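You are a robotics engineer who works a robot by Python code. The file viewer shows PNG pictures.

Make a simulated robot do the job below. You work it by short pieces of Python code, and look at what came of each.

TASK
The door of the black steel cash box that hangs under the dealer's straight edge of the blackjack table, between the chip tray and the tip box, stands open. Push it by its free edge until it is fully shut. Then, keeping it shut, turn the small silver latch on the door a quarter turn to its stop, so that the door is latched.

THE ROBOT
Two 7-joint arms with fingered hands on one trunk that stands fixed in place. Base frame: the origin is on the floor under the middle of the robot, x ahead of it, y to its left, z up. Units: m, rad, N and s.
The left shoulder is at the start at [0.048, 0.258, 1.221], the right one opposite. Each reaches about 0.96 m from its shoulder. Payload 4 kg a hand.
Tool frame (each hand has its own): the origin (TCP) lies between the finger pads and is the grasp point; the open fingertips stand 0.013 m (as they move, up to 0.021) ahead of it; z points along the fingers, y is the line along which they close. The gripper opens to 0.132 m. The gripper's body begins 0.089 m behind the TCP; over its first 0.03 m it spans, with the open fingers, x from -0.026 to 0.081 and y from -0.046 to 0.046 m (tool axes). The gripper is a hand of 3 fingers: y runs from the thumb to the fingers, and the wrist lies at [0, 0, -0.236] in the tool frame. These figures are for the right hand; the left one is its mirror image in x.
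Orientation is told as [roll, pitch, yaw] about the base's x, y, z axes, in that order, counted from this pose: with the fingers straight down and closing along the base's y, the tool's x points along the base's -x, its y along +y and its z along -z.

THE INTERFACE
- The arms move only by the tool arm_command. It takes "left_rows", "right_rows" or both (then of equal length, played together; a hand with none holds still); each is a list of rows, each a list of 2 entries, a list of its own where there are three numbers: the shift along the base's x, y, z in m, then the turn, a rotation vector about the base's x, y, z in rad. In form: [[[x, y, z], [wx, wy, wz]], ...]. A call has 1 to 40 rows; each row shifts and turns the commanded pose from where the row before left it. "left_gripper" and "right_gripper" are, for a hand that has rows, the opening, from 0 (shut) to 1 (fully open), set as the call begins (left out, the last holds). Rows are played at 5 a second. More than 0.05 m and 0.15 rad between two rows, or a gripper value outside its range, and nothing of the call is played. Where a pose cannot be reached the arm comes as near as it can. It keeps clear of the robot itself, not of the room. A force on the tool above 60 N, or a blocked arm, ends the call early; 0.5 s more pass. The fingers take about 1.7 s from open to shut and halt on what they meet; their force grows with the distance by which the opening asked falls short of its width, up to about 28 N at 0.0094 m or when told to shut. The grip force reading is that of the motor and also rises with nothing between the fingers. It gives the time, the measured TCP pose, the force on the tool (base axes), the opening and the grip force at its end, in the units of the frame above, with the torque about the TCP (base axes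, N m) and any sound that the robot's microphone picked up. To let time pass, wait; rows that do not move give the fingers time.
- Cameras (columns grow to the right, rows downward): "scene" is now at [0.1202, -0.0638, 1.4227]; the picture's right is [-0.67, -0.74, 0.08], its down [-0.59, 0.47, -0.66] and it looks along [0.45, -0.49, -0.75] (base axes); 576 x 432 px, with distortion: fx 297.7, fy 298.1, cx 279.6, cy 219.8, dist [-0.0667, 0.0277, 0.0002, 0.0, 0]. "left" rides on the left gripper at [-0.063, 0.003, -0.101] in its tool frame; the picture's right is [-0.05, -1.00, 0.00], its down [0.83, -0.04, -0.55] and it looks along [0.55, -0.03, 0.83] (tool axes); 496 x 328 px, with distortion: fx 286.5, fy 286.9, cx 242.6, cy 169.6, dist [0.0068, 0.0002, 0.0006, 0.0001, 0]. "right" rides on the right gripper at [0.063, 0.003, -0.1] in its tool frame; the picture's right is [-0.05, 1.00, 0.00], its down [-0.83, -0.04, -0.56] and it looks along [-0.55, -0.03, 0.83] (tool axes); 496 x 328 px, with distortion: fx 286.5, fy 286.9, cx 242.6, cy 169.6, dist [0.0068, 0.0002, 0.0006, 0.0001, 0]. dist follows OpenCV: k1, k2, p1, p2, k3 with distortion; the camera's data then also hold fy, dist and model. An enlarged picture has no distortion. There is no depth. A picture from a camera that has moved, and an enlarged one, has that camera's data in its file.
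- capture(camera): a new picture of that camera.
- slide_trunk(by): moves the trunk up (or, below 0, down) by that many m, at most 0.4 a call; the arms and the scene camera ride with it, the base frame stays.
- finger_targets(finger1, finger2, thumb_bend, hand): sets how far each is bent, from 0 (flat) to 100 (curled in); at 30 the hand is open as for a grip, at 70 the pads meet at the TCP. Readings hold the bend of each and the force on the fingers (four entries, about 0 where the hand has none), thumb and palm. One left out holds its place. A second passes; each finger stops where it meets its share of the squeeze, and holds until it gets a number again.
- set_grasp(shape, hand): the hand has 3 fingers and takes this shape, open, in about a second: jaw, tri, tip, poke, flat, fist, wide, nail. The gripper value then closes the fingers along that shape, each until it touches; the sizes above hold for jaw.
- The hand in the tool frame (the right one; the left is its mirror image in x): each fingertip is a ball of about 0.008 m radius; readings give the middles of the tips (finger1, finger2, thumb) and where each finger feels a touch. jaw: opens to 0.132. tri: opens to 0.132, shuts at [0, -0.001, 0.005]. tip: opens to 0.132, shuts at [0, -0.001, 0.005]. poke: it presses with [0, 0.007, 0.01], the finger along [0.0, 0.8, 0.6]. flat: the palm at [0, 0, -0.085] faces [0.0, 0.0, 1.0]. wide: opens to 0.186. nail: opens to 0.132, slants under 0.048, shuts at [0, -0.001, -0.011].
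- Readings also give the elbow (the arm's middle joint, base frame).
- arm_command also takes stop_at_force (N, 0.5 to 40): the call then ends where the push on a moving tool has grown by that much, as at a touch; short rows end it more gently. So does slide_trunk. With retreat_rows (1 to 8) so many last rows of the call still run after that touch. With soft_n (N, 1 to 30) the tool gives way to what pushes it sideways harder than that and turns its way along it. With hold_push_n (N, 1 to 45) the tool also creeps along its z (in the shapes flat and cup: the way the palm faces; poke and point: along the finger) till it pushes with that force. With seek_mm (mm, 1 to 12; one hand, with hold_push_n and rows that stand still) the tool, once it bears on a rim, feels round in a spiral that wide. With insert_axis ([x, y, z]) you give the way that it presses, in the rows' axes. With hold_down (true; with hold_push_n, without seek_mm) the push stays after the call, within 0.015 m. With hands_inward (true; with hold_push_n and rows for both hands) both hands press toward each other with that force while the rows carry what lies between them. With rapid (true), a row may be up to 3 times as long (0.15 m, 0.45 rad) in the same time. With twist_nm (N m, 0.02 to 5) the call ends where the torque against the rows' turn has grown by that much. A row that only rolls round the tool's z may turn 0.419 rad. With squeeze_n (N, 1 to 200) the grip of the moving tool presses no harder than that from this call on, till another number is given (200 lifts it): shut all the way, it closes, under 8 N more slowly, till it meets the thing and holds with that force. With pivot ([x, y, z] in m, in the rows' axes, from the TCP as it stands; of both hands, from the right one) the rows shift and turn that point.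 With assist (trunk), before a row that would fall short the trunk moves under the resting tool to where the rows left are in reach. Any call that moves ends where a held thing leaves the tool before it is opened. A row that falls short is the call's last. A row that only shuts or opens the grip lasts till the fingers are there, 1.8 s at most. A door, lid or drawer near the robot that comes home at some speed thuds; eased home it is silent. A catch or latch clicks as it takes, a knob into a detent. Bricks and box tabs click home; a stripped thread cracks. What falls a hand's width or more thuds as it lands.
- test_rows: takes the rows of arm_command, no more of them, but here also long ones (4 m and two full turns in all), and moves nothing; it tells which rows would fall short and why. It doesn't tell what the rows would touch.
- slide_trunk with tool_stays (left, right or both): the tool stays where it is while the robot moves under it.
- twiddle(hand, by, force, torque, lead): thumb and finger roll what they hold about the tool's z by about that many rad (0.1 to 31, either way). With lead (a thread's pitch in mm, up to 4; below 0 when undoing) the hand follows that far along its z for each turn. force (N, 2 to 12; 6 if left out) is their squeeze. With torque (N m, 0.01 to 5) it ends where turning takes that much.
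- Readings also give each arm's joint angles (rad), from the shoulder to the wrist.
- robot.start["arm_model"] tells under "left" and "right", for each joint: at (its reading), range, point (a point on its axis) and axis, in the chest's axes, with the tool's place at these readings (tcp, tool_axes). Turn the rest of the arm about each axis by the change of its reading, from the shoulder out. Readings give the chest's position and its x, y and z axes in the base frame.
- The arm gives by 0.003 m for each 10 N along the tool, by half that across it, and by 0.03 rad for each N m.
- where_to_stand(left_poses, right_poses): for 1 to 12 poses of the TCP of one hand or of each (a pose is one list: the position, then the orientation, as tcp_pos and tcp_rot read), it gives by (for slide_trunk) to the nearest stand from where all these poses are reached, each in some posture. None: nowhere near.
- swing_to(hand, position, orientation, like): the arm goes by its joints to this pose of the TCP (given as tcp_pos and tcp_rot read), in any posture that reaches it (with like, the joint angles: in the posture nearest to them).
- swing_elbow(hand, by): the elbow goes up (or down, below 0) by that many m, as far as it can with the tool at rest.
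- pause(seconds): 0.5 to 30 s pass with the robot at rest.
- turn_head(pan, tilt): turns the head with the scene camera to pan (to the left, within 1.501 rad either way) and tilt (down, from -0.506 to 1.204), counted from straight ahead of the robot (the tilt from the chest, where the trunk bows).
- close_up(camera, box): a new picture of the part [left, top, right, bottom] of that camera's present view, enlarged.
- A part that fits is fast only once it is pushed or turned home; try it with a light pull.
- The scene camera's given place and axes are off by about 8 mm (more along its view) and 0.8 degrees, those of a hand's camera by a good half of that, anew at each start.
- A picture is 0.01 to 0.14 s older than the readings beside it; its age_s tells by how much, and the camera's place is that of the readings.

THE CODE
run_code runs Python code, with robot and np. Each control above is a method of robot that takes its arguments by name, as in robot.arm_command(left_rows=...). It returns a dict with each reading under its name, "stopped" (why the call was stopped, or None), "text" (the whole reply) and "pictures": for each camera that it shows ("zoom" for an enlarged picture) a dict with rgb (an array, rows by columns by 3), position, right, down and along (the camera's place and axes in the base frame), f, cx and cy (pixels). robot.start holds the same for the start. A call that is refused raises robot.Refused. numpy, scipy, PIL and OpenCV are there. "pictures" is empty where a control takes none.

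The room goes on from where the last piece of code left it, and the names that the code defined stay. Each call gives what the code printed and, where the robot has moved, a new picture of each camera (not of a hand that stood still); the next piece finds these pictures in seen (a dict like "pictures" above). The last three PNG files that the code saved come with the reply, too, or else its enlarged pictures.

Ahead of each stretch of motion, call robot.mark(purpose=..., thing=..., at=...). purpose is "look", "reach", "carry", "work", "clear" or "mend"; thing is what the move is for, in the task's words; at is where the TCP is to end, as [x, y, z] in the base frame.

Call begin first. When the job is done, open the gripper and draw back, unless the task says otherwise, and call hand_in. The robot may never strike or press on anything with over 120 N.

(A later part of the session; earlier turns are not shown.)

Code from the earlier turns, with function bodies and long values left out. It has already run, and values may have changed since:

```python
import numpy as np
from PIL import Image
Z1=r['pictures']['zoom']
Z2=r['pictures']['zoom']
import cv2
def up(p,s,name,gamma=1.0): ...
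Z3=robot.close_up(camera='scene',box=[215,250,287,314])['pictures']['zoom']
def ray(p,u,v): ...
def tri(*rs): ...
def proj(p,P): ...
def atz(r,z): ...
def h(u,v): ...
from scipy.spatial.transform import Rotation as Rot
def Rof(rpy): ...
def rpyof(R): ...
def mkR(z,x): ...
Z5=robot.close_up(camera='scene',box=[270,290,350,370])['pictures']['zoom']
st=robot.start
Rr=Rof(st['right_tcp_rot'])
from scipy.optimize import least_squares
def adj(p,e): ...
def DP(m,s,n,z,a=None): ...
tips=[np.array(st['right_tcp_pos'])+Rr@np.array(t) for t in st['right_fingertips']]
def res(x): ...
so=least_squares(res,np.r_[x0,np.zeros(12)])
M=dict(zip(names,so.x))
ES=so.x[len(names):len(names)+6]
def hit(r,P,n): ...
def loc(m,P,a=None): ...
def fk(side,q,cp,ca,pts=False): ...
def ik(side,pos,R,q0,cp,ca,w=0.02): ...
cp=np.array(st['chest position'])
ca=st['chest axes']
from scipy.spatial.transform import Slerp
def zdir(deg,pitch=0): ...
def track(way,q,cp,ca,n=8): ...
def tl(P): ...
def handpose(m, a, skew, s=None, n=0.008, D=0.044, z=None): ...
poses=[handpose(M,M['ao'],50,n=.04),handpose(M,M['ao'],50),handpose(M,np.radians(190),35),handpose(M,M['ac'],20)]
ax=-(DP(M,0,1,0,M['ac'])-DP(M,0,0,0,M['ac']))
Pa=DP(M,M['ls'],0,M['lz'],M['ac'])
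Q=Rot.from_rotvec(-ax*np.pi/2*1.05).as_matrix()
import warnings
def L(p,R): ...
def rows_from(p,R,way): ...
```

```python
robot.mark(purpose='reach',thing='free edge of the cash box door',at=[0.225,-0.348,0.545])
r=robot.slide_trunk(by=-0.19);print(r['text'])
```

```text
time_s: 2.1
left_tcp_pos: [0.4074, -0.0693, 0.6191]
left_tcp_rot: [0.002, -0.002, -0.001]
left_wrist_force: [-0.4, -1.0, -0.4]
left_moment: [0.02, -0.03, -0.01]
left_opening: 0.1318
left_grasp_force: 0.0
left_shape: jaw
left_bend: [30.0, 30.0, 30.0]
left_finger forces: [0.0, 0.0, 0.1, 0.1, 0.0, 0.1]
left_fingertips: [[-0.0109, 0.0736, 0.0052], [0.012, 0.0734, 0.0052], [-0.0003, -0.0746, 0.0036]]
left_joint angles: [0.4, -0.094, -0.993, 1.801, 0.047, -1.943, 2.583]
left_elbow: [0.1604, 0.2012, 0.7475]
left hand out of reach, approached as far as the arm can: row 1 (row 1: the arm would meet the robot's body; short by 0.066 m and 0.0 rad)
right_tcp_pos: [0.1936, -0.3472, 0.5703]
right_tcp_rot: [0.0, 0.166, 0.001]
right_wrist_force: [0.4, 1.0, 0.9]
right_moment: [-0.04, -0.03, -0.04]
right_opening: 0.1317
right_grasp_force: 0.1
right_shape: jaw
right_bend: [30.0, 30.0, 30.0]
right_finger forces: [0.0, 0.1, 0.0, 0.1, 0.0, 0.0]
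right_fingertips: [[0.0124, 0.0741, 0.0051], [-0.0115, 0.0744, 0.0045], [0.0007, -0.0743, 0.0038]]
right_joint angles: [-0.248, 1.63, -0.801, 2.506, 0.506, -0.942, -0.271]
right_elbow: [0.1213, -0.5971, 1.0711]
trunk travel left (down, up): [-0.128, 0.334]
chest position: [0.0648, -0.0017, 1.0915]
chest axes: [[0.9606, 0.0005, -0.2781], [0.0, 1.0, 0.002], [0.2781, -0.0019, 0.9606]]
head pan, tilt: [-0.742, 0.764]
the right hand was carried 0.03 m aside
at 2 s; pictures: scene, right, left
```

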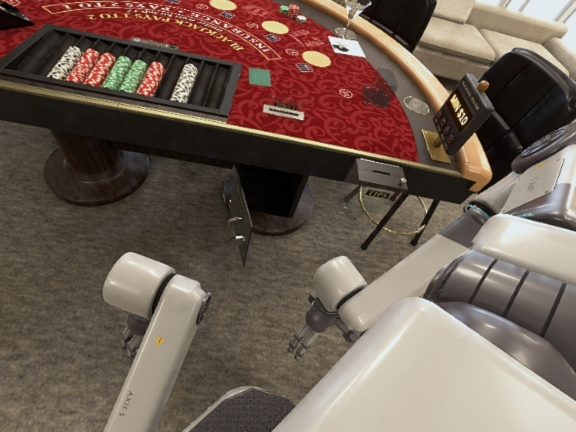

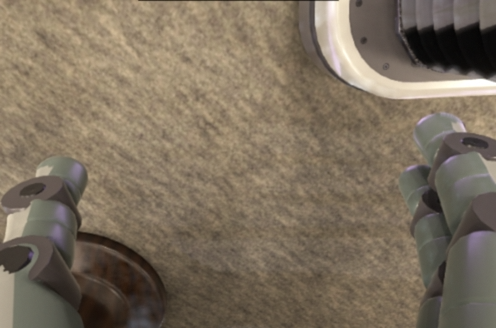

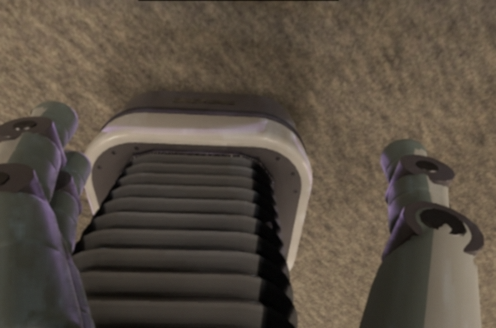

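```python
cur=r
def P_R(r,side='right'):return np.array(r[side+'_tcp_pos']),Rof(r[side+'_tcp_rot'])
p0,Rc=P_R(cur)
z=[[0,0,0],[0,0,0]]
rr=rows_from(p0,Rc,poses)
for lm in([0,.2,.05],[0,.25,0.05]):
    print(robot.test_rows(right_rows=rr,left_rows=[[lm,[0,0,0]]]+[z]*4)['text'])
track([(p0,Rc)]+poses,np.array(cur['right_joint angles']),cur['chest position'],cur['chest axes'])
Z7=robot.close_up(camera='scene',box=[205,155,335,275])['pictures']['zoom']
Z8=robot.close_up(camera='scene',box=[210,205,280,270])['pictures']['zoom']
up(Z7,2,'a.png',.6);up(Z8,2,'b.png',.8)
for zz in(Z7,Z8):print({a:(b if a!='rgb' else b.shape) for a,b in zz.items()})
```

```text
every row is in reach
left fingertips at the last pose, as now bent (base frame): [[0.42, 0.205, 0.665], [0.396, 0.205, 0.665], [0.408, 0.056, 0.666]]
right fingertips at the last pose, as now bent (base frame): [[0.49, -0.547, 0.5], [0.507, -0.53, 0.498], [0.542, -0.566, 0.639]]
every row is in reach
left fingertips at the last pose, as now bent (base frame): [[0.42, 0.255, 0.665], [0.396, 0.255, 0.665], [0.408, 0.106, 0.666]]
right fingertips at the last pose, as now bent (base frame): [[0.49, -0.547, 0.5], [0.507, -0.53, 0.498], [0.542, -0.566, 0.639]]
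[ 0.44  0.23 -1.    1.05 -1.03 -1.88  0.64] 0.0 0.0 elbow [ 0.17 -0.31  0.75]
[ 0.33  0.25 -0.84  1.11 -1.16 -1.8   0.61] 0.0 0.0 elbow [ 0.14 -0.32  0.75]
[ 0.09  0.67 -0.8   1.38 -1.24 -1.48  0.78] 0.0 0.0 elbow [ 0.07 -0.45  0.8 ]
[ 0.14  0.97 -0.85  1.23 -1.41 -1.14  1.21] 0.0 0.0 elbow [ 0.09 -0.52  0.87]
[ 0.25  1.05 -0.96  1.59 -0.65 -1.25 -0.9 ] 0.0 0.0 elbow [ 0.11 -0.54  0.89]
{'position': array([ 0.2062, -0.0633,  1.2693]), 'right': array([-0.6495, -0.7371,  0.1865]), 'down': array([-0.6906,  0.4692, -0.5504]), 'along': array([ 0.3182, -0.4863, -0.8138]), 'f': 1073.2, 'cx': 323.0, 'cy': 235.0, 'age_s': 0.114, 'rgb': (435, 576, 3)}
{'position': array([ 0.2062, -0.0633,  1.2693]), 'right': array([-0.6495, -0.7371,  0.1865]), 'down': array([-0.6906,  0.4692, -0.5504]), 'along': array([ 0.3182, -0.4863, -0.8138]), 'f': 1983.9, 'cx': 519.5, 'cy': 98.9, 'age_s': 0.114, 'rgb': (435, 576, 3)}
at 2 s; pictures: scene, a.png, b.png
```

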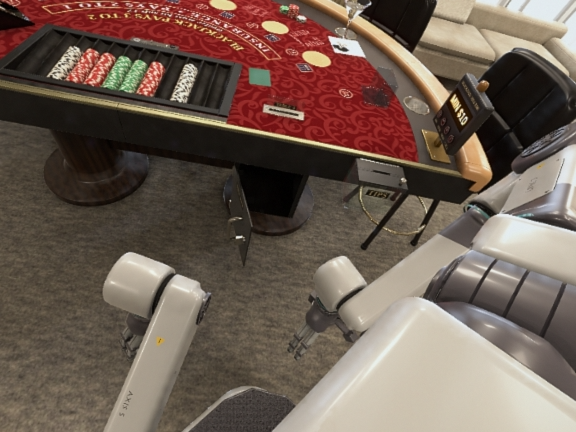

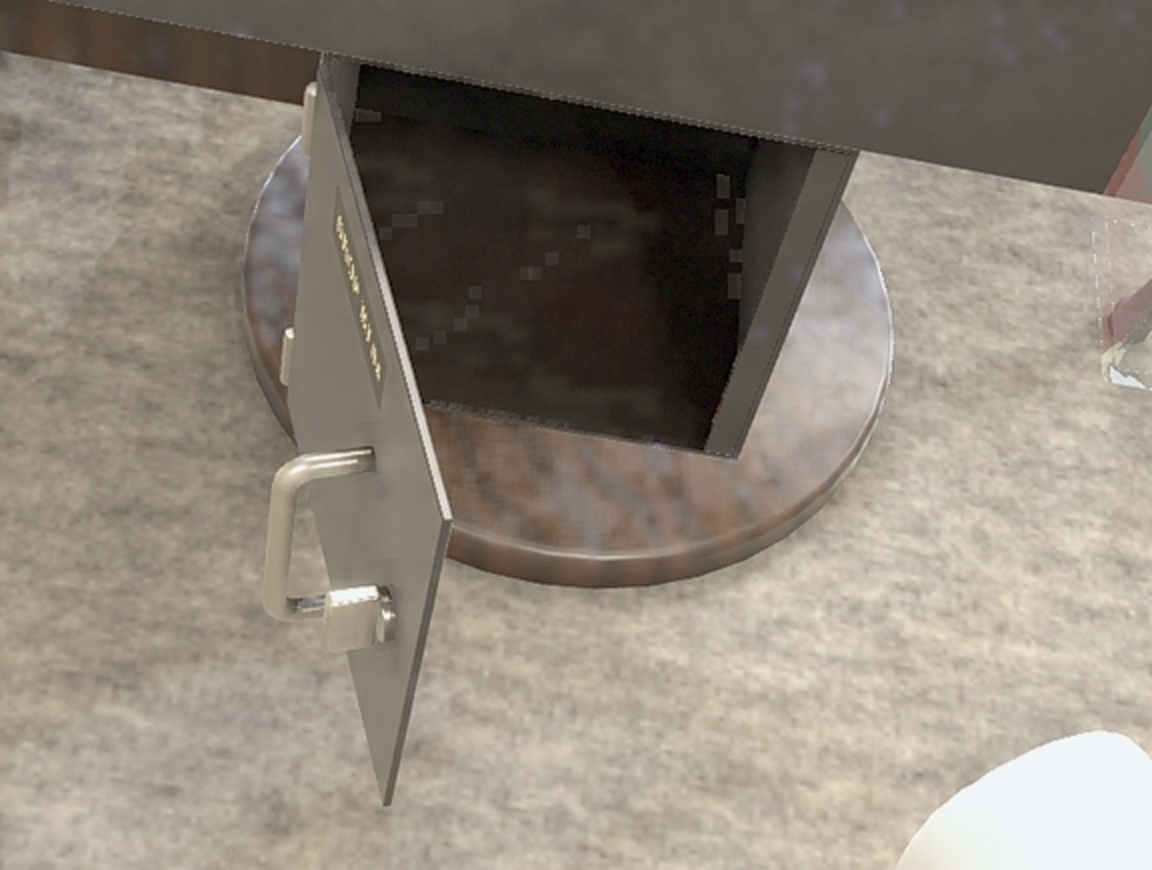

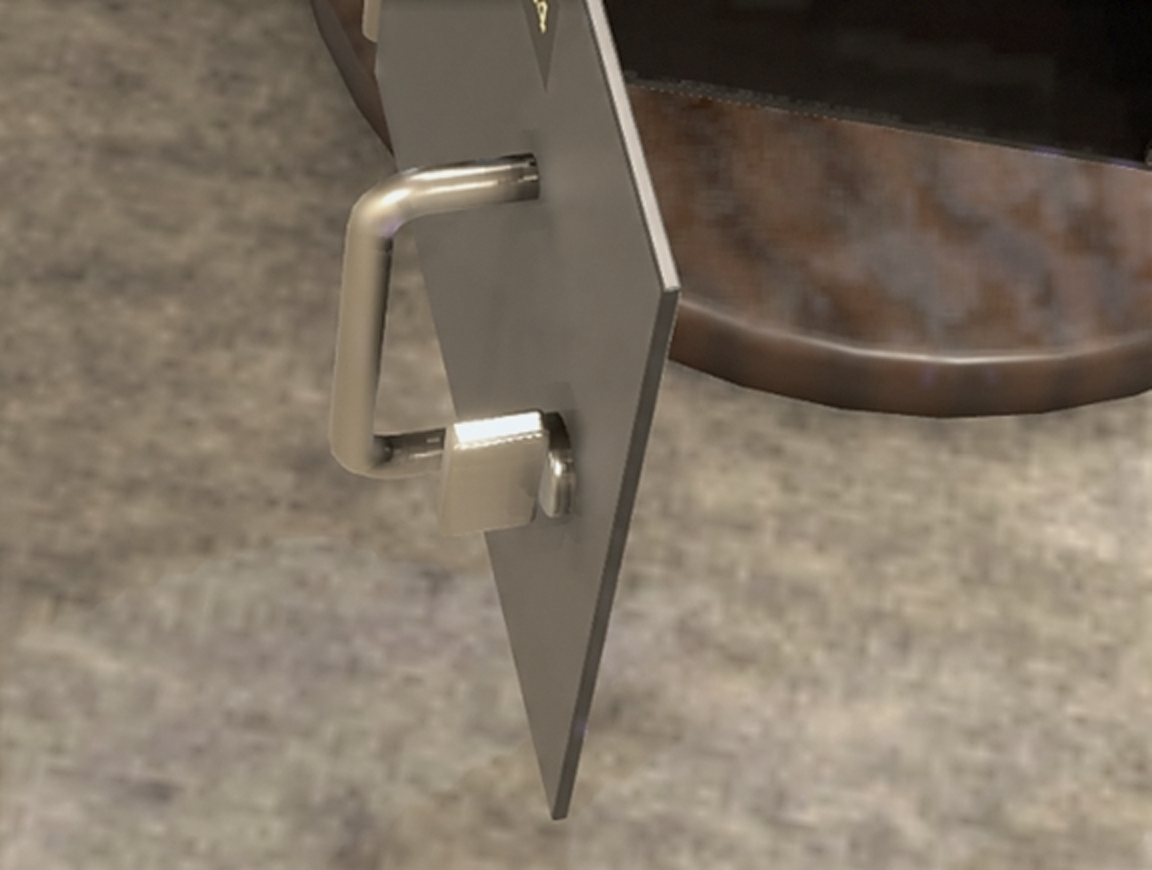

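```python
def ease(n):
    u=np.linspace(0,1,n+1)[1:];w=np.minimum(1,np.minimum((np.arange(n)+1)/3,(n-np.arange(n))/3));return np.cumsum(w)/w.sum()
def line(p0,Ra,p1,Rb,n):
    sl=Slerp([0,1],Rot.from_matrix([Ra,Rb]))
    return [(p0+(p1-p0)*u,sl(min(u,1)).as_matrix()) for u in ease(n)]
def chk(rr):return max(np.linalg.norm(a[0]) for a in rr).round(4),max(np.linalg.norm(a[1]) for a in rr).round(3),len(rr)
pc,Rc1=handpose(M,M['ao'],52)
nO=DP(M,0,1,0)-DP(M,0,0,0)
ppre=pc-0.06*Rc1[:,2]+0.01*nO
way=line(p0,Rc,ppre,Rc1,18)
rr=rows_from(p0,Rc,way)
pl,Rl=P_R(cur,'left')
lr=rows_from(pl,Rl,line(pl,Rl,pl+[0,.23,.04],Rl,11))+[z]*7
print(ppre,chk(rr),chk(lr))
edge=DP(M,M['W'],0,0)[:2]
print(min(np.linalg.norm((p+R@np.array(t))[:2]-edge) for p,R in way for t in [[0,-.03,.01],[0,.03,.01],[.08,0,-.1]]))
t=robot.test_rows(right_rows=rr,left_rows=lr)['text'];print(t)
if t.startswith('every row'):
    robot.mark(purpose='reach',thing='free edge of the cash box door',at=[float(a) for a in ppre])
    cur=robot.arm_command(right_rows=rr,left_rows=lr,right_gripper=0.215);print(cur['text'])
```

```text
[ 0.47671981 -0.27163708  0.56773565] (np.float64(0.0183), np.float64(0.124), 18) (np.float64(0.0259), np.float64(0.0), 18)
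0.060871291985655766
right hand would fall short: row 11, 14, 15, 16, 17 (row 11: the arm would meet the robot's body; short by 0.019 m and 0.122 rad; another posture of the arm reaches the last pose; with assist the robot looks for a place from which the rows are in reach)
left fingertips at the last pose, as now bent (base frame): [[0.42, 0.235, 0.655], [0.396, 0.235, 0.655], [0.408, 0.086, 0.656]]
right fingertips at the last pose, as now bent (base frame): [[0.546, -0.244, 0.556], [0.546, -0.244, 0.58], [0.412, -0.31, 0.568]]
at 2 s; pictures: scene
```

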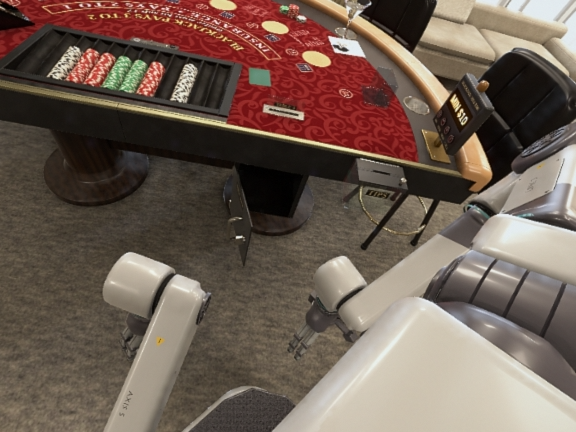

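```python
def curve(pm,pend,yaw_end,n=20,pw=1.5,pp=1.0):
    out=[]
    for u in ease(n):
        p=(1-u)**2*p0+2*u*(1-u)*np.array(pm)+u*u*pend
        th=0.166+(-np.pi/2-0.166)*u**pp;yw=np.radians(yaw_end)*u**pw
        out.append((p,Rof([0,th,yw])))
    return out
yaw52=np.degrees(M['ao'])+90+52-360
ok=[]
for pm in([.34,-.31,.57],[.40,-.30,.58],[.40,-.27,.6]):
  for pw,pp in((1,1),(1.6,1),(2.2,1),(1,1.6),(1.6,1.6)):
    way=curve(pm,ppre,yaw52,20,pw,pp);rr=rows_from(p0,Rc,way)
    lr=rows_from(pl,Rl,line(pl,Rl,pl+[0,.23,.04],Rl,11))+[z]*9
    c=min(np.linalg.norm((p+R@np.array(t))[:2]-edge) for p,R in way for t in [[0,-.03,.01],[0,.03,.01],[.08,0,-.1]])
    t=robot.test_rows(right_rows=rr,left_rows=lr)['text'].split('\n')[0]
    print(pm,pw,pp,chk(rr)[1],round(c,3),t[:130])
```

```text
[0.34, -0.31, 0.57] 1 1 0.114 0.061 every row is in reach
[0.34, -0.31, 0.57] 1.6 1 0.134 0.06 every row is in reach
[0.34, -0.31, 0.57] 2.2 1 0.155 0.059 every row is in reach
[0.34, -0.31, 0.57] 1 1.6 0.159 0.061 every row is in reach
[0.34, -0.31, 0.57] 1.6 1.6 0.174 0.06 every row is in reach
[0.4, -0.3, 0.58] 1 1 0.114 0.059 every row is in reach
[0.4, -0.3, 0.58] 1.6 1 0.134 0.057 every row is in reach
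[0.4, -0.3, 0.58] 2.2 1 0.155 0.055 every row is in reach
[0.4, -0.3, 0.58] 1 1.6 0.159 0.059 every row is in reach
[0.4, -0.3, 0.58] 1.6 1.6 0.174 0.057 every row is in reach
[0.4, -0.27, 0.6] 1 1 0.114 0.061 every row is in reach
[0.4, -0.27, 0.6] 1.6 1 0.134 0.061 right hand would fall short: row 13 (row 13: the arm would meet the robot's body; short by 0.014 m and 0.122 rad; another posture 
[0.4, -0.27, 0.6] 2.2 1 0.155 0.06 every row is in reach
[0.4, -0.27, 0.6] 1 1.6 0.159 0.061 every row is in reach
[0.4, -0.27, 0.6] 1.6 1.6 0.174 0.061 every row is in reach
at 2 s; pictures: scene
```

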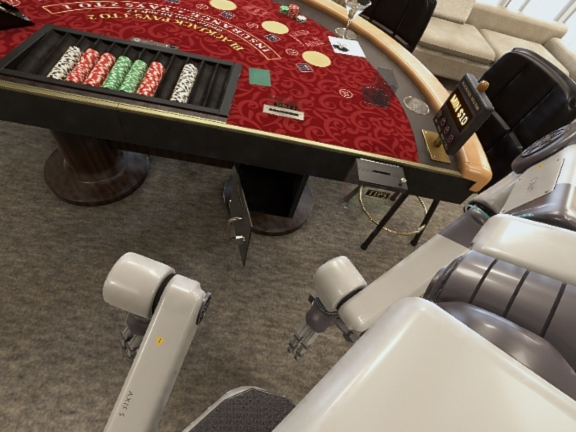

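```python
way=curve([.38,-.30,.575],ppre,yaw52,20,1,1);rr=rows_from(p0,Rc,way)
t=robot.test_rows(right_rows=rr,left_rows=lr)['text'];print(t,chk(rr))
if t.startswith('every row'):
    robot.mark(purpose='reach',thing='free edge of the cash box door',at=[float(a) for a in ppre])
    cur=robot.arm_command(right_rows=rr,left_rows=lr,right_gripper=0.215);print(cur['text'])
```

```text
every row is in reach
left fingertips at the last pose, as now bent (base frame): [[0.42, 0.235, 0.655], [0.396, 0.235, 0.655], [0.408, 0.086, 0.656]]
right fingertips at the last pose, as now bent (base frame): [[0.546, -0.243, 0.556], [0.546, -0.243, 0.58], [0.412, -0.31, 0.568]] (np.float64(0.0205), np.float64(0.114), 20)
time_s: 7.2
left_tcp_pos: [0.4091, 0.1626, 0.6602]
left_tcp_rot: [0.0, 0.0, -0.001]
left_wrist_force: [0.3, 0.3, 0.0]
left_moment: [0.0, -0.05, 0.01]
left_opening: 0.1318
left_grasp_force: 0.1
left_shape: jaw
left_bend: [30.0, 30.0, 30.0]
left_finger forces: [0.1, 0.1, 0.0, 0.0, 0.1, 0.1]
left_fingertips: [[-0.0109, 0.0736, 0.0052], [0.012, 0.0734, 0.0052], [-0.0003, -0.0746, 0.0036]]
left_joint angles: [0.293, 0.454, -0.684, 2.335, 0.386, -2.011, 2.477]
left_elbow: [0.1282, 0.3902, 0.764]
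right_tcp_pos: [0.4776, -0.2727, 0.5679]
right_tcp_rot: [0.658, -1.567, -1.76]
right_wrist_force: [0.5, -0.1, 0.1]
right_moment: [-0.01, -0.02, -0.01]
right_opening: 0.0285
right_grasp_force: 0.1
right_shape: jaw
right_bend: [62.0, 62.0, 61.0]
right_finger forces: [0.0, 0.1, 0.0, 0.1, 0.0, 0.0]
right_fingertips: [[0.0115, 0.0223, 0.0044], [-0.0114, 0.0221, 0.005], [0.0, -0.0242, 0.004]]
right_joint angles: [0.281, 0.15, -0.836, 1.124, -1.285, -1.833, 0.586]
right_elbow: [0.1224, -0.2879, 0.7401]
left joints allow a turn about the tool's z of: [6.109, -0.524]
right joints allow a turn about the tool's z of: [2.443, -3.665]
trunk travel left (down, up): [-0.128, 0.334]
chest position: [0.0677, 0.0009, 1.0892]
chest axes: [[0.9591, -0.0001, -0.2832], [0.0, 1.0, -0.0004], [0.2832, 0.0003, 0.9591]]
head pan, tilt: [-0.742, 0.764]
at 7 s; pictures: scene, right, left
```

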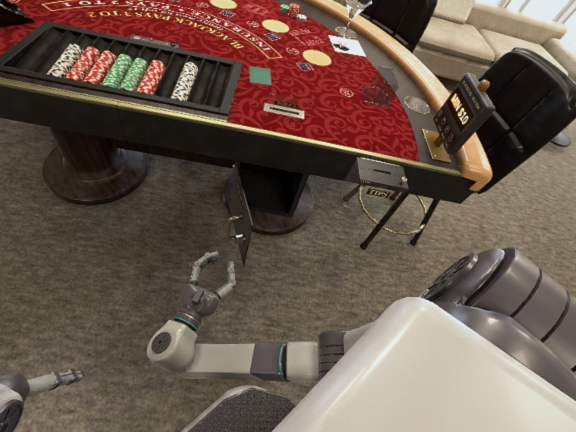

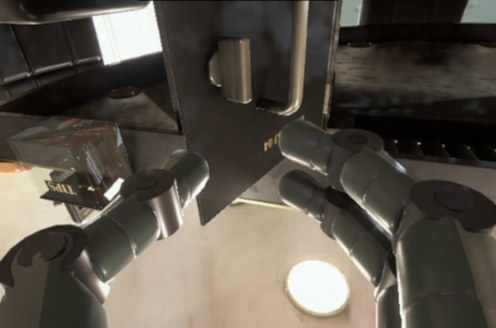

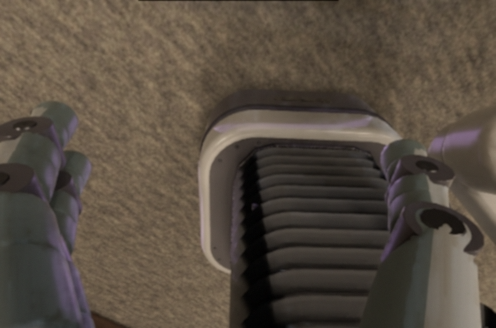

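```python
C1=cur
S1=seen['scene'];H1=seen['right']
Z9=robot.close_up(camera='scene',box=[175,205,275,315])['pictures']['zoom']
Z10=robot.close_up(camera='right',box=[140,0,350,140])['pictures']['zoom']
def draw(p,e,m,a,name,s=2,g=.7,extra=[]):
    im=((p['rgb']/255.)**g*255).astype(np.uint8);im=cv2.resize(im,None,fx=s,fy=s,interpolation=cv2.INTER_CUBIC)
    q=adj(p,e) if e is not None else p
    def ln(A,B,c=(0,255,0)):
        pts=np.array([proj(q,A+(B-A)*u)*s+(s-1)/2 for u in np.linspace(0,1,12)]).astype(np.int32)
        cv2.polylines(im,[pts],False,c,1,cv2.LINE_AA)
    D=lambda s_,n_,z_:DP(m,s_,n_,z_,a)
    c=[D(0,0,m['z0']),D(m['W'],0,m['z0']),D(m['W'],0,m['z1']),D(0,0,m['z1'])]
    for i in range(4):ln(c[i],c[(i+1)%4])
    c=[D(m['ls']+i*m['lt']/2,m['ln'],m['lz']+j*m['lh']/2) for i,j in((1,1),(1,-1),(-1,-1),(-1,1))]
    for i in range(4):ln(c[i],c[(i+1)%4],(255,0,0))
    c=[D(m['hs'],0,m['hz1']),D(m['hs'],m['hn'],m['hz1']),D(m['hs'],m['hn'],m['hz0']),D(m['hs'],0,m['hz0'])]
    for i in range(3):ln(c[i],c[i+1],(0,200,255))
    for P in extra:cv2.circle(im,tuple(int(round(v)) for v in proj(q,P)*s+(s-1)/2),3,(255,0,255),-1)
    Image.fromarray(im).save(name)
def tipsW(r):
    p,R=P_R(r);return [p+R@np.array(t) for t in r['right_fingertips']]
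draw(Z9,ES,M,M['ao'],'a.png',extra=tipsW(cur));draw(H1,None,M,M['ao'],'b.png',extra=tipsW(cur));up(Z10,2,'c.png',.7)
```

```text
at 7 s; pictures: a.png, b.png, c.png
```

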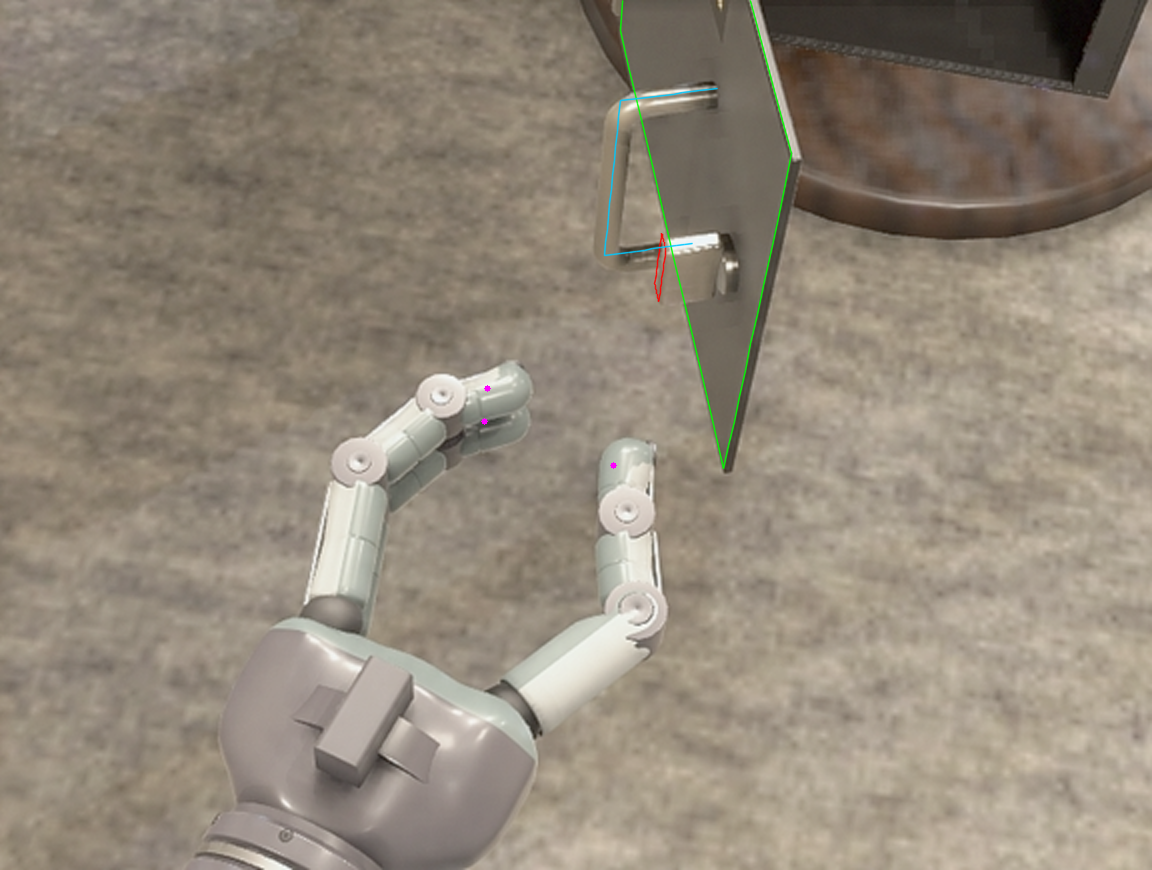

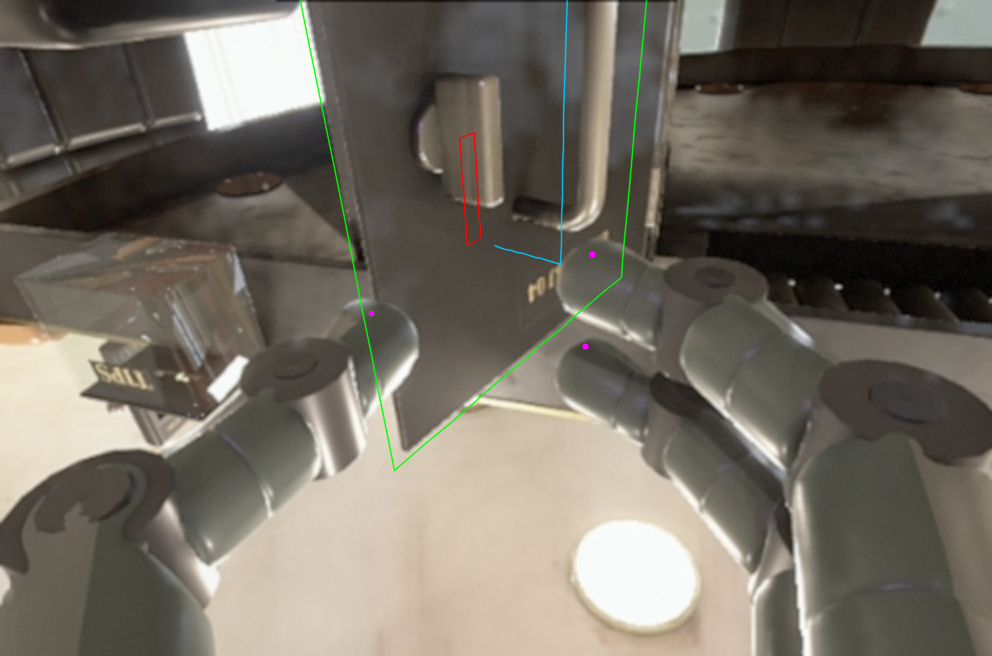

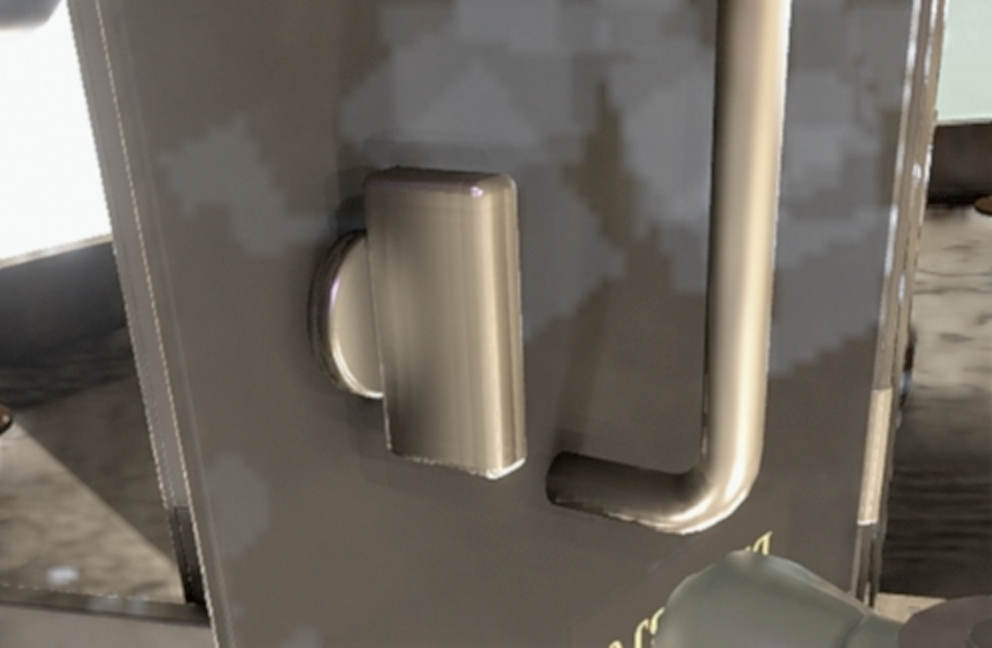

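```python
# frame: origin on the hinge pin; outer door face at n=n0
names='hx hy ac ao W s0 n0 z0 z1 ls lz lh ln li lt hs hn hz0 hz1 Wb kz0 kz1 th'.split()
x0=np.array([.65,-.44,np.radians(225),np.radians(155),.2,.002,0,.455,.67,.17,.555,.035,.026,.005,.007,.13,.033,.5,.6,.205,.62,.65,.004])
def DF(m,s,n,z,a=None):return DP(m,s,n+m['n0'],z,a)
def adjc(p,e,e2=np.zeros(6)):
    B=np.c_[p['right'],p['down'],p['along']]
    return adj(p,np.r_[B@e[:3],B@e[3:]]+e2)
OBS=[] # (picture,camera,group,point function,u,v,sigma)
LIN=[] # (picture,camera,group,two point function,u,v,sigma)
def wing(m,i,j,n='ln',a=None):return DF(m,m['ls']+i*m['lt']/2,m[n],m['lz']+j*m['lh']/2,a)
F=dict(ft=lambda m:DF(m,m['W'],0,m['z1']),fb=lambda m:DF(m,m['W'],0,m['z0']),fti=lambda m:DF(m,m['W'],-m['th'],m['z1']),
 ht=lambda m:DF(m,m['s0'],0,m['z1']),hb=lambda m:DF(m,m['s0'],0,m['z0']),hbi=lambda m:DF(m,m['s0'],-m['th'],m['z0']),
 box=lambda m:DF(m,m['Wb'],-m['th']-.001,m['z0'],m['ac']),boxl=lambda m:DF(m,0,-m['th']-.001,m['z0'],m['ac']),
 wtn=lambda m:wing(m,1,1),wtf=lambda m:wing(m,-1,1),wbn=lambda m:wing(m,1,-1),wbf=lambda m:wing(m,-1,-1),
 wtni=lambda m:wing(m,1,1,'li'),wbni=lambda m:wing(m,1,-1,'li'),
 h1=lambda m:DF(m,m['hs'],0,m['hz1']),h2=lambda m:DF(m,m['hs'],m['hn'],m['hz1']),h3=lambda m:DF(m,m['hs'],m['hn'],m['hz0']),
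 k1=lambda m:DP(m,0,0,m['kz1']),k0=lambda m:DP(m,0,0,m['kz0']))
def add(p,c,g,lst):
    for k,u,v,s in lst:OBS.append((p,c,g,F[k] if isinstance(k,str) else k,u,v,s))
K=lambda P:(lambda m:P)
add(Z3,0,0,[('ft',597,321,1),('fti',612,319,1),('fb',589,777,1),('wtn',459,461,2),('wtf',453,439,2),('wbn',461,535,2),('h1',517,219,2),('h2',383,252,3),('h3',393,470,3)])
add(Z1,0,0,[('ht',345,153,1.5),('box',749,440,1)])
add(Z5,0,0,[(K(tips[0]),436,735,5),(K(tips[1]),362,648,5)])
add(Z2,1,1,[('fb',767,101,1),('hbi',603,403,2),('box',206,206,1),('wtn',810,414,1),('wtf',803,430,1),('wbn',805,333,1)])
add(Z8,0,2,[('ft',662,291,1),('fti',680,289,1),('fb',552,818,1),('wtn',451,449,2),('wtf',447,423,2),('wbn',438,538,2),('wtni',546,433,2),('wbni',533,521,2),('h1',537,176,2),('h2',370,197,3),('h3',352,462,3),('hb',376,68,3)])
add(Z7,0,2,[('box',737,459,1),('k1',312,87,1.5),('k0',307,155,2),('ht',318,68,3)])
T1=tipsW(C1)
add(Z9,0,3,[('ft',792,163,1),('fb',723,470,1),('h1',717,95,2),('box',1107,97,1),(K(T1[1]),508,387,3),(K(T1[2]),625,462,3),(K(T1[0]),506,423,4)])
add(H1,1,4,[('ft',409,451,1),('fti',402,447,1)])
add(Z10,1,4,[('wbn',485,180,2),('wtn',497,480,2),('wbf',516,174,2),('wtf',527,464,2),('wbni',364,178,2),('wtni',388,456,2),('h1',560,478,2),('h2',732,508,3),('k0',882,390,2),('k1',867,522,2)])
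for u,v in((98,0),(218,648)):LIN.append((Z10,1,4,F['ft'],F['fb'],u,v,1))
LIN.append((Z10,1,4,F['h2'],F['h3'],753,0,1.5))
LIN.append((Z7,0,2,F['box'],F['boxl'],428,406,1));LIN.append((Z1,0,0,F['box'],F['boxl'],432,419,1))
NG=12
def unpack(x):
    n=len(names);return dict(zip(names,x)),x[n:n+12].reshape(2,6),x[n+12:n+12+6*NG].reshape(NG,6)
def res(x):
    m,ec,eg=unpack(x);r=[];cache={}
    def cam(p,c,g):
        if id(p) not in cache:cache[id(p)]=adjc(p,ec[c],eg[g])
        return cache[id(p)]
    for p,c,g,f,u,v,s in OBS:r.extend((proj(cam(p,c,g),f(m))-np.array(h(u,v)))/s)
    for p,c,g,f1,f2,u,v,s in LIN:
        q=cam(p,c,g);o,d=ray(q,*h(u,v));N=np.cross(f1(m)-o,f2(m)-o);r.append(d@N/np.linalg.norm(N)*q['f']/s)
    r+=[(m['Wb']-m['W'])/.004,(m['s0']-.002)/.003,(m['n0']+.001)/.003,(m['lz']-(m['z0']+m['z1'])/2)/.02,(m['ac']-np.radians(225))/.015]
    r.extend(ec[0]/np.array([.005,.005,.008]+[.008]*3));r.extend(ec[1]/np.array([.003,.003,.004]+[.005]*3))
    r.extend((eg/np.array([.0015]*3+[.003]*3)).ravel())
    return np.array(r)
def fit(x):
    global M,EC,EG,so
    so=least_squares(res,x,loss='soft_l1',x_scale=0.01);M,EC,EG=unpack(so.x)
    sd=np.sqrt(np.diag(np.linalg.pinv(so.jac.T@so.jac)))
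    print({n:(round(float(a),4),round(float(b),4)) for n,a,b in zip(names,so.x,sd)});print(np.degrees([M['ac'],M['ao']]),EC.round(4),EG[:6].round(4))
    f=so.fun;print('big',[(i//2,round(float(a),1)) for i,a in enumerate(f) if abs(a)>1.8],len(OBS))
fit(np.r_[x0,np.zeros(12+6*NG)])
def Mo(m):
    return m
p1,R1=P_R(C1)
q=adjc(Z9,EC[0],EG[3])
for nm,uv,x in[('f tip',(508,387),-.0114),('f d',(440,395),-.021),('f m',(359,461),-.022),('f b',(332,618),-.012),('t tip',(625,462),0),('t d',(627,511),-.009),('t m',(636,607),-.01),('t b',(510,708),0)]:
    print(nm,(R1.T@(hit(ray(q,*h(*uv)),p1+R1@[x,0,0],R1[:,0])-p1)).round(4))
```

```text
{'hx': (0.6738, 0.0029), 'hy': (-0.4458, 0.0028), 'ac': (3.9361, 0.0084), 'ao': (2.7094, 0.0053), 'W': (0.2164, 0.0023), 's0': (0.0038, 0.0018), 'n0': (-0.0003, 0.0011), 'z0': (0.4482, 0.0039), 'z1': (0.6698, 0.0029), 'ls': (0.1839, 0.0021), 'lz': (0.5543, 0.0028), 'lh': (0.0364, 0.0006), 'ln': (0.0265, 0.0005), 'li': (0.007, 0.0006), 'lt': (0.0064, 0.0006), 'hs': (0.1377, 0.0019), 'hn': (0.0342, 0.0007), 'hz0': (0.4861, 0.0041), 'hz1': (0.5933, 0.0028), 'Wb': (0.218, 0.0021), 'kz0': (0.6165, 0.003), 'kz1': (0.6526, 0.003), 'th': (0.0032, 0.0004)}
[225.52219757 155.23812164] [[-0.001  -0.0019 -0.0083  0.0125 -0.003  -0.0069]
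 [ 0.0006 -0.004   0.009  -0.0022 -0.002   0.0011]] [[-0.0006 -0.0003 -0.0004  0.0003 -0.0004  0.0005]
 [-0.0001  0.0006  0.      0.0001  0.0002  0.0015]
 [ 0.0006  0.0001 -0.0001 -0.0002 -0.0006  0.    ]
 [ 0.0002  0.0002  0.0007 -0.0008  0.0004  0.0005]
 [ 0.     -0.0011 -0.0001  0.0001 -0.0033 -0.0005]
 [ 0.      0.      0.      0.      0.      0.    ]]
big [(16, 2.0), (54, -2.1), (54, -2.9), (63, 2.3)] 54
f tip [-0.0114  0.0214  0.0063]
f d [-0.021   0.0364 -0.0107]
f m [-0.022   0.0463 -0.0426]
f b [-0.012   0.029  -0.0871]
t tip [-0.     -0.0226  0.0053]
t d [-0.009  -0.0326 -0.0138]
t m [-0.01   -0.0503 -0.0419]
t b [ 0.     -0.03   -0.0843]
at 7 s; pictures: none, as the robot has not moved
```

```python
add(H1,1,4,[(K(T1[2]),379,339,3),(K(T1[0]),601,281,3),(K(T1[1]),592,376,3)])
fit(so.x)
def draw2(p,c,g,a,name,extra=[],s=2,gam=.7):
    q=adjc(p,EC[c],EG[g] if g is not None else np.zeros(6));q['rgb']=p['rgb']
    draw(q,None,M,a,name,s=s,g=gam,extra=extra)
draw2(H1,1,4,M['ao'],'a.png',T1)
def fingers(op): # capsule chains in the tool frame for tip half distance op
    k=(0.023-op)/0.0115
    ch=lambda x,sg:np.array([[x,sg*op,.005],[x,sg*(0.035-.009*k),-.012+.002*k],[x,sg*(.048-.004*k),-.042+.004*k],[x,sg*.03,-.086]])
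    return [ch(.0115,1),ch(-.0115,1),ch(0,-1)]
def clear(p,R,a,op=.023):
    out=[]
    for ch in fingers(op):
        pts=np.vstack([ch[i]+(ch[i+1]-ch[i])*u for i in range(3) for u in np.linspace(0,1,8)])
        Lc=np.array([loc(M,p+R@x,a) for x in pts]);Lc[:,1]-=M['n0']
        bx=lambda lo,hi:np.linalg.norm(np.maximum(0,np.maximum(np.array(lo)-Lc,Lc-np.array(hi))),axis=1).min()-.008
        out.append([bx([0,-.003,M['z0']],[M['W'],0,M['z1']]),bx([M['ls']-.0033,0,M['lz']-.018],[M['ls']+.0033,M['ln'],M['lz']+.018]),min(bx([M['hs'],M['hn'],M['hz0']],[M['hs'],M['hn'],M['hz1']]),bx([M['hs'],0,M['hz1']],[M['hs'],M['hn'],M['hz1']]))-.005])
    o=np.array(out)*1000
    return 'fingers door/wing/handle',o[:2].min(0).round(1).tolist(),'thumb',o[2].round(1).tolist()
def hp(a,skew,s=None,n=.008):
    s=M['W']-.010 if s is None else s
    R=mkR(zdir(np.degrees(a)+90+skew),[0,0,-1])
    return DF(M,s,n,M['lz'],a)-R@np.array([0,-.0242,.004]),R
def skew_at(a):return 52+(18-52)*(a-M['ao'])/(M['ac']-M['ao'])
for a in np.linspace(M['ao'],M['ac'],6):
    p,R=hp(a,skew_at(a));print(np.degrees(a).round(),p.round(3),clear(p,R,a))
print(p1,clear(p1,R1,M['ao']))
```

```text
{'hx': (0.6749, 0.002), 'hy': (-0.447, 0.0021), 'ac': (3.9352, 0.0083), 'ao': (2.7086, 0.0051), 'W': (0.2174, 0.002), 's0': (0.004, 0.0018), 'n0': (-0.0004, 0.0011), 'z0': (0.4456, 0.0022), 'z1': (0.6684, 0.0015), 'ls': (0.1848, 0.0019), 'lz': (0.5523, 0.0011), 'lh': (0.0367, 0.0006), 'ln': (0.0267, 0.0004), 'li': (0.007, 0.0006), 'lt': (0.0065, 0.0006), 'hs': (0.1383, 0.0017), 'hn': (0.0344, 0.0007), 'hz0': (0.4837, 0.0029), 'hz1': (0.5914, 0.0014), 'Wb': (0.2193, 0.0017), 'kz0': (0.6147, 0.002), 'kz1': (0.651, 0.002), 'th': (0.0032, 0.0004)}
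[225.47084409 155.19056457] [[-0.001  -0.0021 -0.0101  0.0119 -0.0022 -0.0062]
 [ 0.0003 -0.0057  0.0079 -0.0022 -0.0021  0.0013]] [[-0.0005 -0.0003 -0.0003  0.0002 -0.0004  0.0004]
 [ 0.0001  0.0003 -0.0002  0.0002  0.0003  0.0012]
 [ 0.0005  0.0001 -0.0001 -0.0002 -0.0005  0.0002]
 [ 0.0002  0.0002  0.0006 -0.0007  0.0004  0.0004]
 [ 0.0001 -0.0007 -0.0004 -0.     -0.003  -0.0006]
 [ 0.      0.      0.      0.      0.      0.    ]]
big [(16, 1.9), (54, -2.2), (57, -2.5), (57, -3.2), (59, -1.8), (65, -1.9), (66, 2.0)] 57
155.0 [ 0.509 -0.338  0.552] ('fingers door/wing/handle', [36.6, 10.4, 27.6], 'thumb', [0.3, 9.8, 59.4])
169.0 [ 0.49  -0.384  0.552] ('fingers door/wing/handle', [32.8, 8.3, 22.7], 'thumb', [0.2, 9.8, 59.5])
183.0 [ 0.483 -0.432  0.552] ('fingers door/wing/handle', [28.5, 7.3, 18.5], 'thumb', [-0.0, 9.8, 59.5])
197.0 [ 0.487 -0.481  0.552] ('fingers door/wing/handle', [23.9, 7.7, 15.2], 'thumb', [-0.2, 9.8, 59.6])
211.0 [ 0.504 -0.526  0.552] ('fingers door/wing/handle', [18.9, 9.3, 11.0], 'thumb', [-0.4, 9.8, 59.7])
225.0 [ 0.531 -0.566  0.552] ('fingers door/wing/handle', [13.6, 11.3, 6.1], 'thumb', [-0.6, 9.9, 59.9])
[ 0.4776 -0.2727  0.5679] ('fingers door/wing/handle', [84.2, 70.8, 98.0], 'thumb', [62.9, 71.5, 112.8])
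at 7 s; pictures: a.png
```

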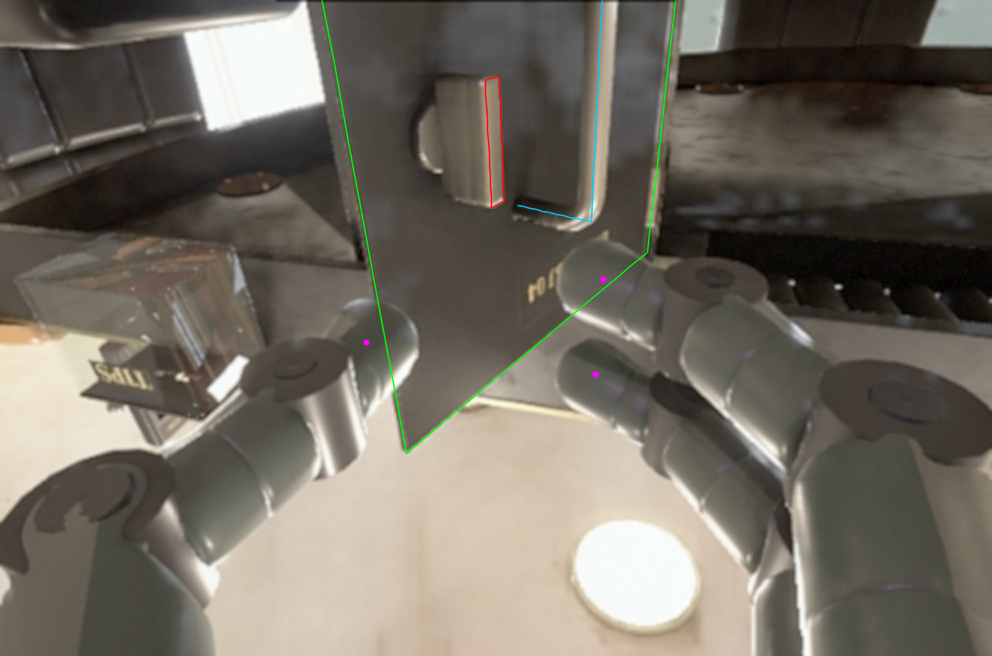

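```python
def skew_at(a):return 52+(20-52)*(a-M['ao'])/(M['ac']-M['ao'])
p,R=P_R(cur)
pa,Ra=hp(M['ao'],52,n=.008);pm,_=hp(M['ao'],52,n=.035)
way=[]
for u in [.08,.22,.38,.54,.68,.8,.9,1.]:
    way.append(((1-u)**2*p+2*u*(1-u)*pm+u*u*pa,Ra))
a1=np.radians(192)
w=np.r_[.6,.8,np.ones(11),.8,.6,.35];us=np.cumsum(w)/w.sum()
way+=[hp(M['ao']+(a1-M['ao'])*u,skew_at(M['ao']+(a1-M['ao'])*u)) for u in us]
for pp,RR in way[:8]:print(clear(pp,RR,M['ao']))
rr=rows_from(p,R,way)
full=rr+rows_from(*way[-1],[hp(a,skew_at(a)) for a in np.linspace(a1,M['ac'],6)[1:]])
t=robot.test_rows(right_rows=full)['text'];print(t,chk(rr))
if t.startswith('every row'):
    robot.mark(purpose='work',thing='cash box door, pushed by its free edge',at=[float(a) for a in way[-1][0]])
    cur=robot.arm_command(right_rows=rr);print(cur['text'])
```

```text
('fingers door/wing/handle', [80.2, 63.6, 89.1], 'thumb', [55.0, 62.1, 103.6])
('fingers door/wing/handle', [74.0, 52.3, 74.7], 'thumb', [43.2, 47.6, 89.6])
('fingers door/wing/handle', [67.1, 41.7, 60.3], 'thumb', [32.2, 33.3, 76.4])
('fingers door/wing/handle', [59.8, 33.2, 48.1], 'thumb', [23.5, 22.1, 66.6])
('fingers door/wing/handle', [53.1, 26.4, 39.4], 'thumb', [16.8, 15.6, 61.0])
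('fingers door/wing/handle', [47.1, 20.5, 33.3], 'thumb', [10.8, 12.1, 58.6])
('fingers door/wing/handle', [41.9, 15.5, 29.8], 'thumb', [5.7, 10.4, 58.2])
('fingers door/wing/handle', [36.6, 10.4, 27.6], 'thumb', [0.3, 9.8, 59.4])
every row is in reach
right fingertips at the last pose, as now bent (base frame): [[0.544, -0.547, 0.541], [0.544, -0.547, 0.565], [0.524, -0.589, 0.553]] (np.float64(0.0151), np.float64(0.025), 24)
time_s: 13.1
left_tcp_pos: [0.4078, 0.1616, 0.66]
left_tcp_rot: [0.002, 0.0, -0.001]
left_wrist_force: [0.1, -0.7, 0.3]
left_moment: [0.0, 0.0, -0.02]
left_opening: 0.1318
left_grasp_force: 0.1
left_shape: jaw
left_bend: [30.0, 30.0, 30.0]
left_finger forces: [0.1, 0.0, 0.0, 0.0, 0.0, 0.0]
left_fingertips: [[-0.0109, 0.0736, 0.0052], [0.012, 0.0734, 0.0052], [-0.0003, -0.0746, 0.0036]]
left_joint angles: [0.293, 0.452, -0.682, 2.335, 0.387, -2.011, 2.477]
left_elbow: [0.1282, 0.3902, 0.764]
right_tcp_pos: [0.485, -0.4609, 0.5537]
right_tcp_rot: [-0.834, -1.567, 0.084]
right_wrist_force: [0.5, -0.8, -0.4]
right_moment: [0.02, 0.01, 0.0]
right_opening: 0.0278
right_grasp_force: 0.0
right_shape: jaw
right_bend: [62.0, 62.0, 61.0]
right_finger forces: [0.0, 0.0, 0.0, 0.1, 0.1, 0.0]
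right_fingertips: [[0.0115, 0.0223, 0.0044], [-0.0114, 0.0221, 0.005], [-0.0002, -0.0225, 0.0048]]
right_joint angles: [0.101, 0.681, -0.778, 1.335, -1.264, -1.415, 0.826]
right_elbow: [0.0744, -0.4557, 0.8041]
right joints allow a turn about the tool's z of: [2.094, -3.84]
trunk travel left (down, up): [-0.128, 0.334]
chest position: [0.0668, -0.0005, 1.0891]
chest axes: [[0.9591, 0.0002, -0.283], [0.0, 1.0, 0.0006], [0.283, -0.0006, 0.9591]]
head pan, tilt: [-0.742, 0.764]
at 13 s; pictures: scene, right
```

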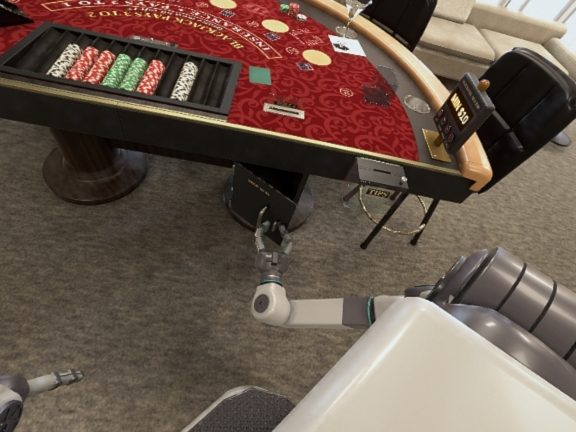

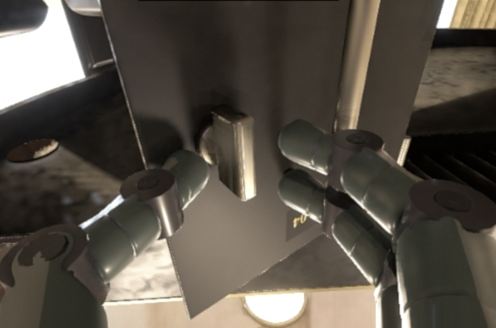

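```python
C2=cur;H2=seen['right'];T2=tipsW(C2)
Z11=robot.close_up(camera='scene',box=[225,160,325,260])['pictures']['zoom']
Z12=robot.close_up(camera='right',box=[140,80,360,230])['pictures']['zoom']
draw2(Z11,0,None,a1,'a.png',T2);draw2(H2,1,None,a1,'b.png',T2);draw2(Z12,1,None,a1,'c.png',T2)
```

```text
at 13 s; pictures: a.png, b.png, c.png
```

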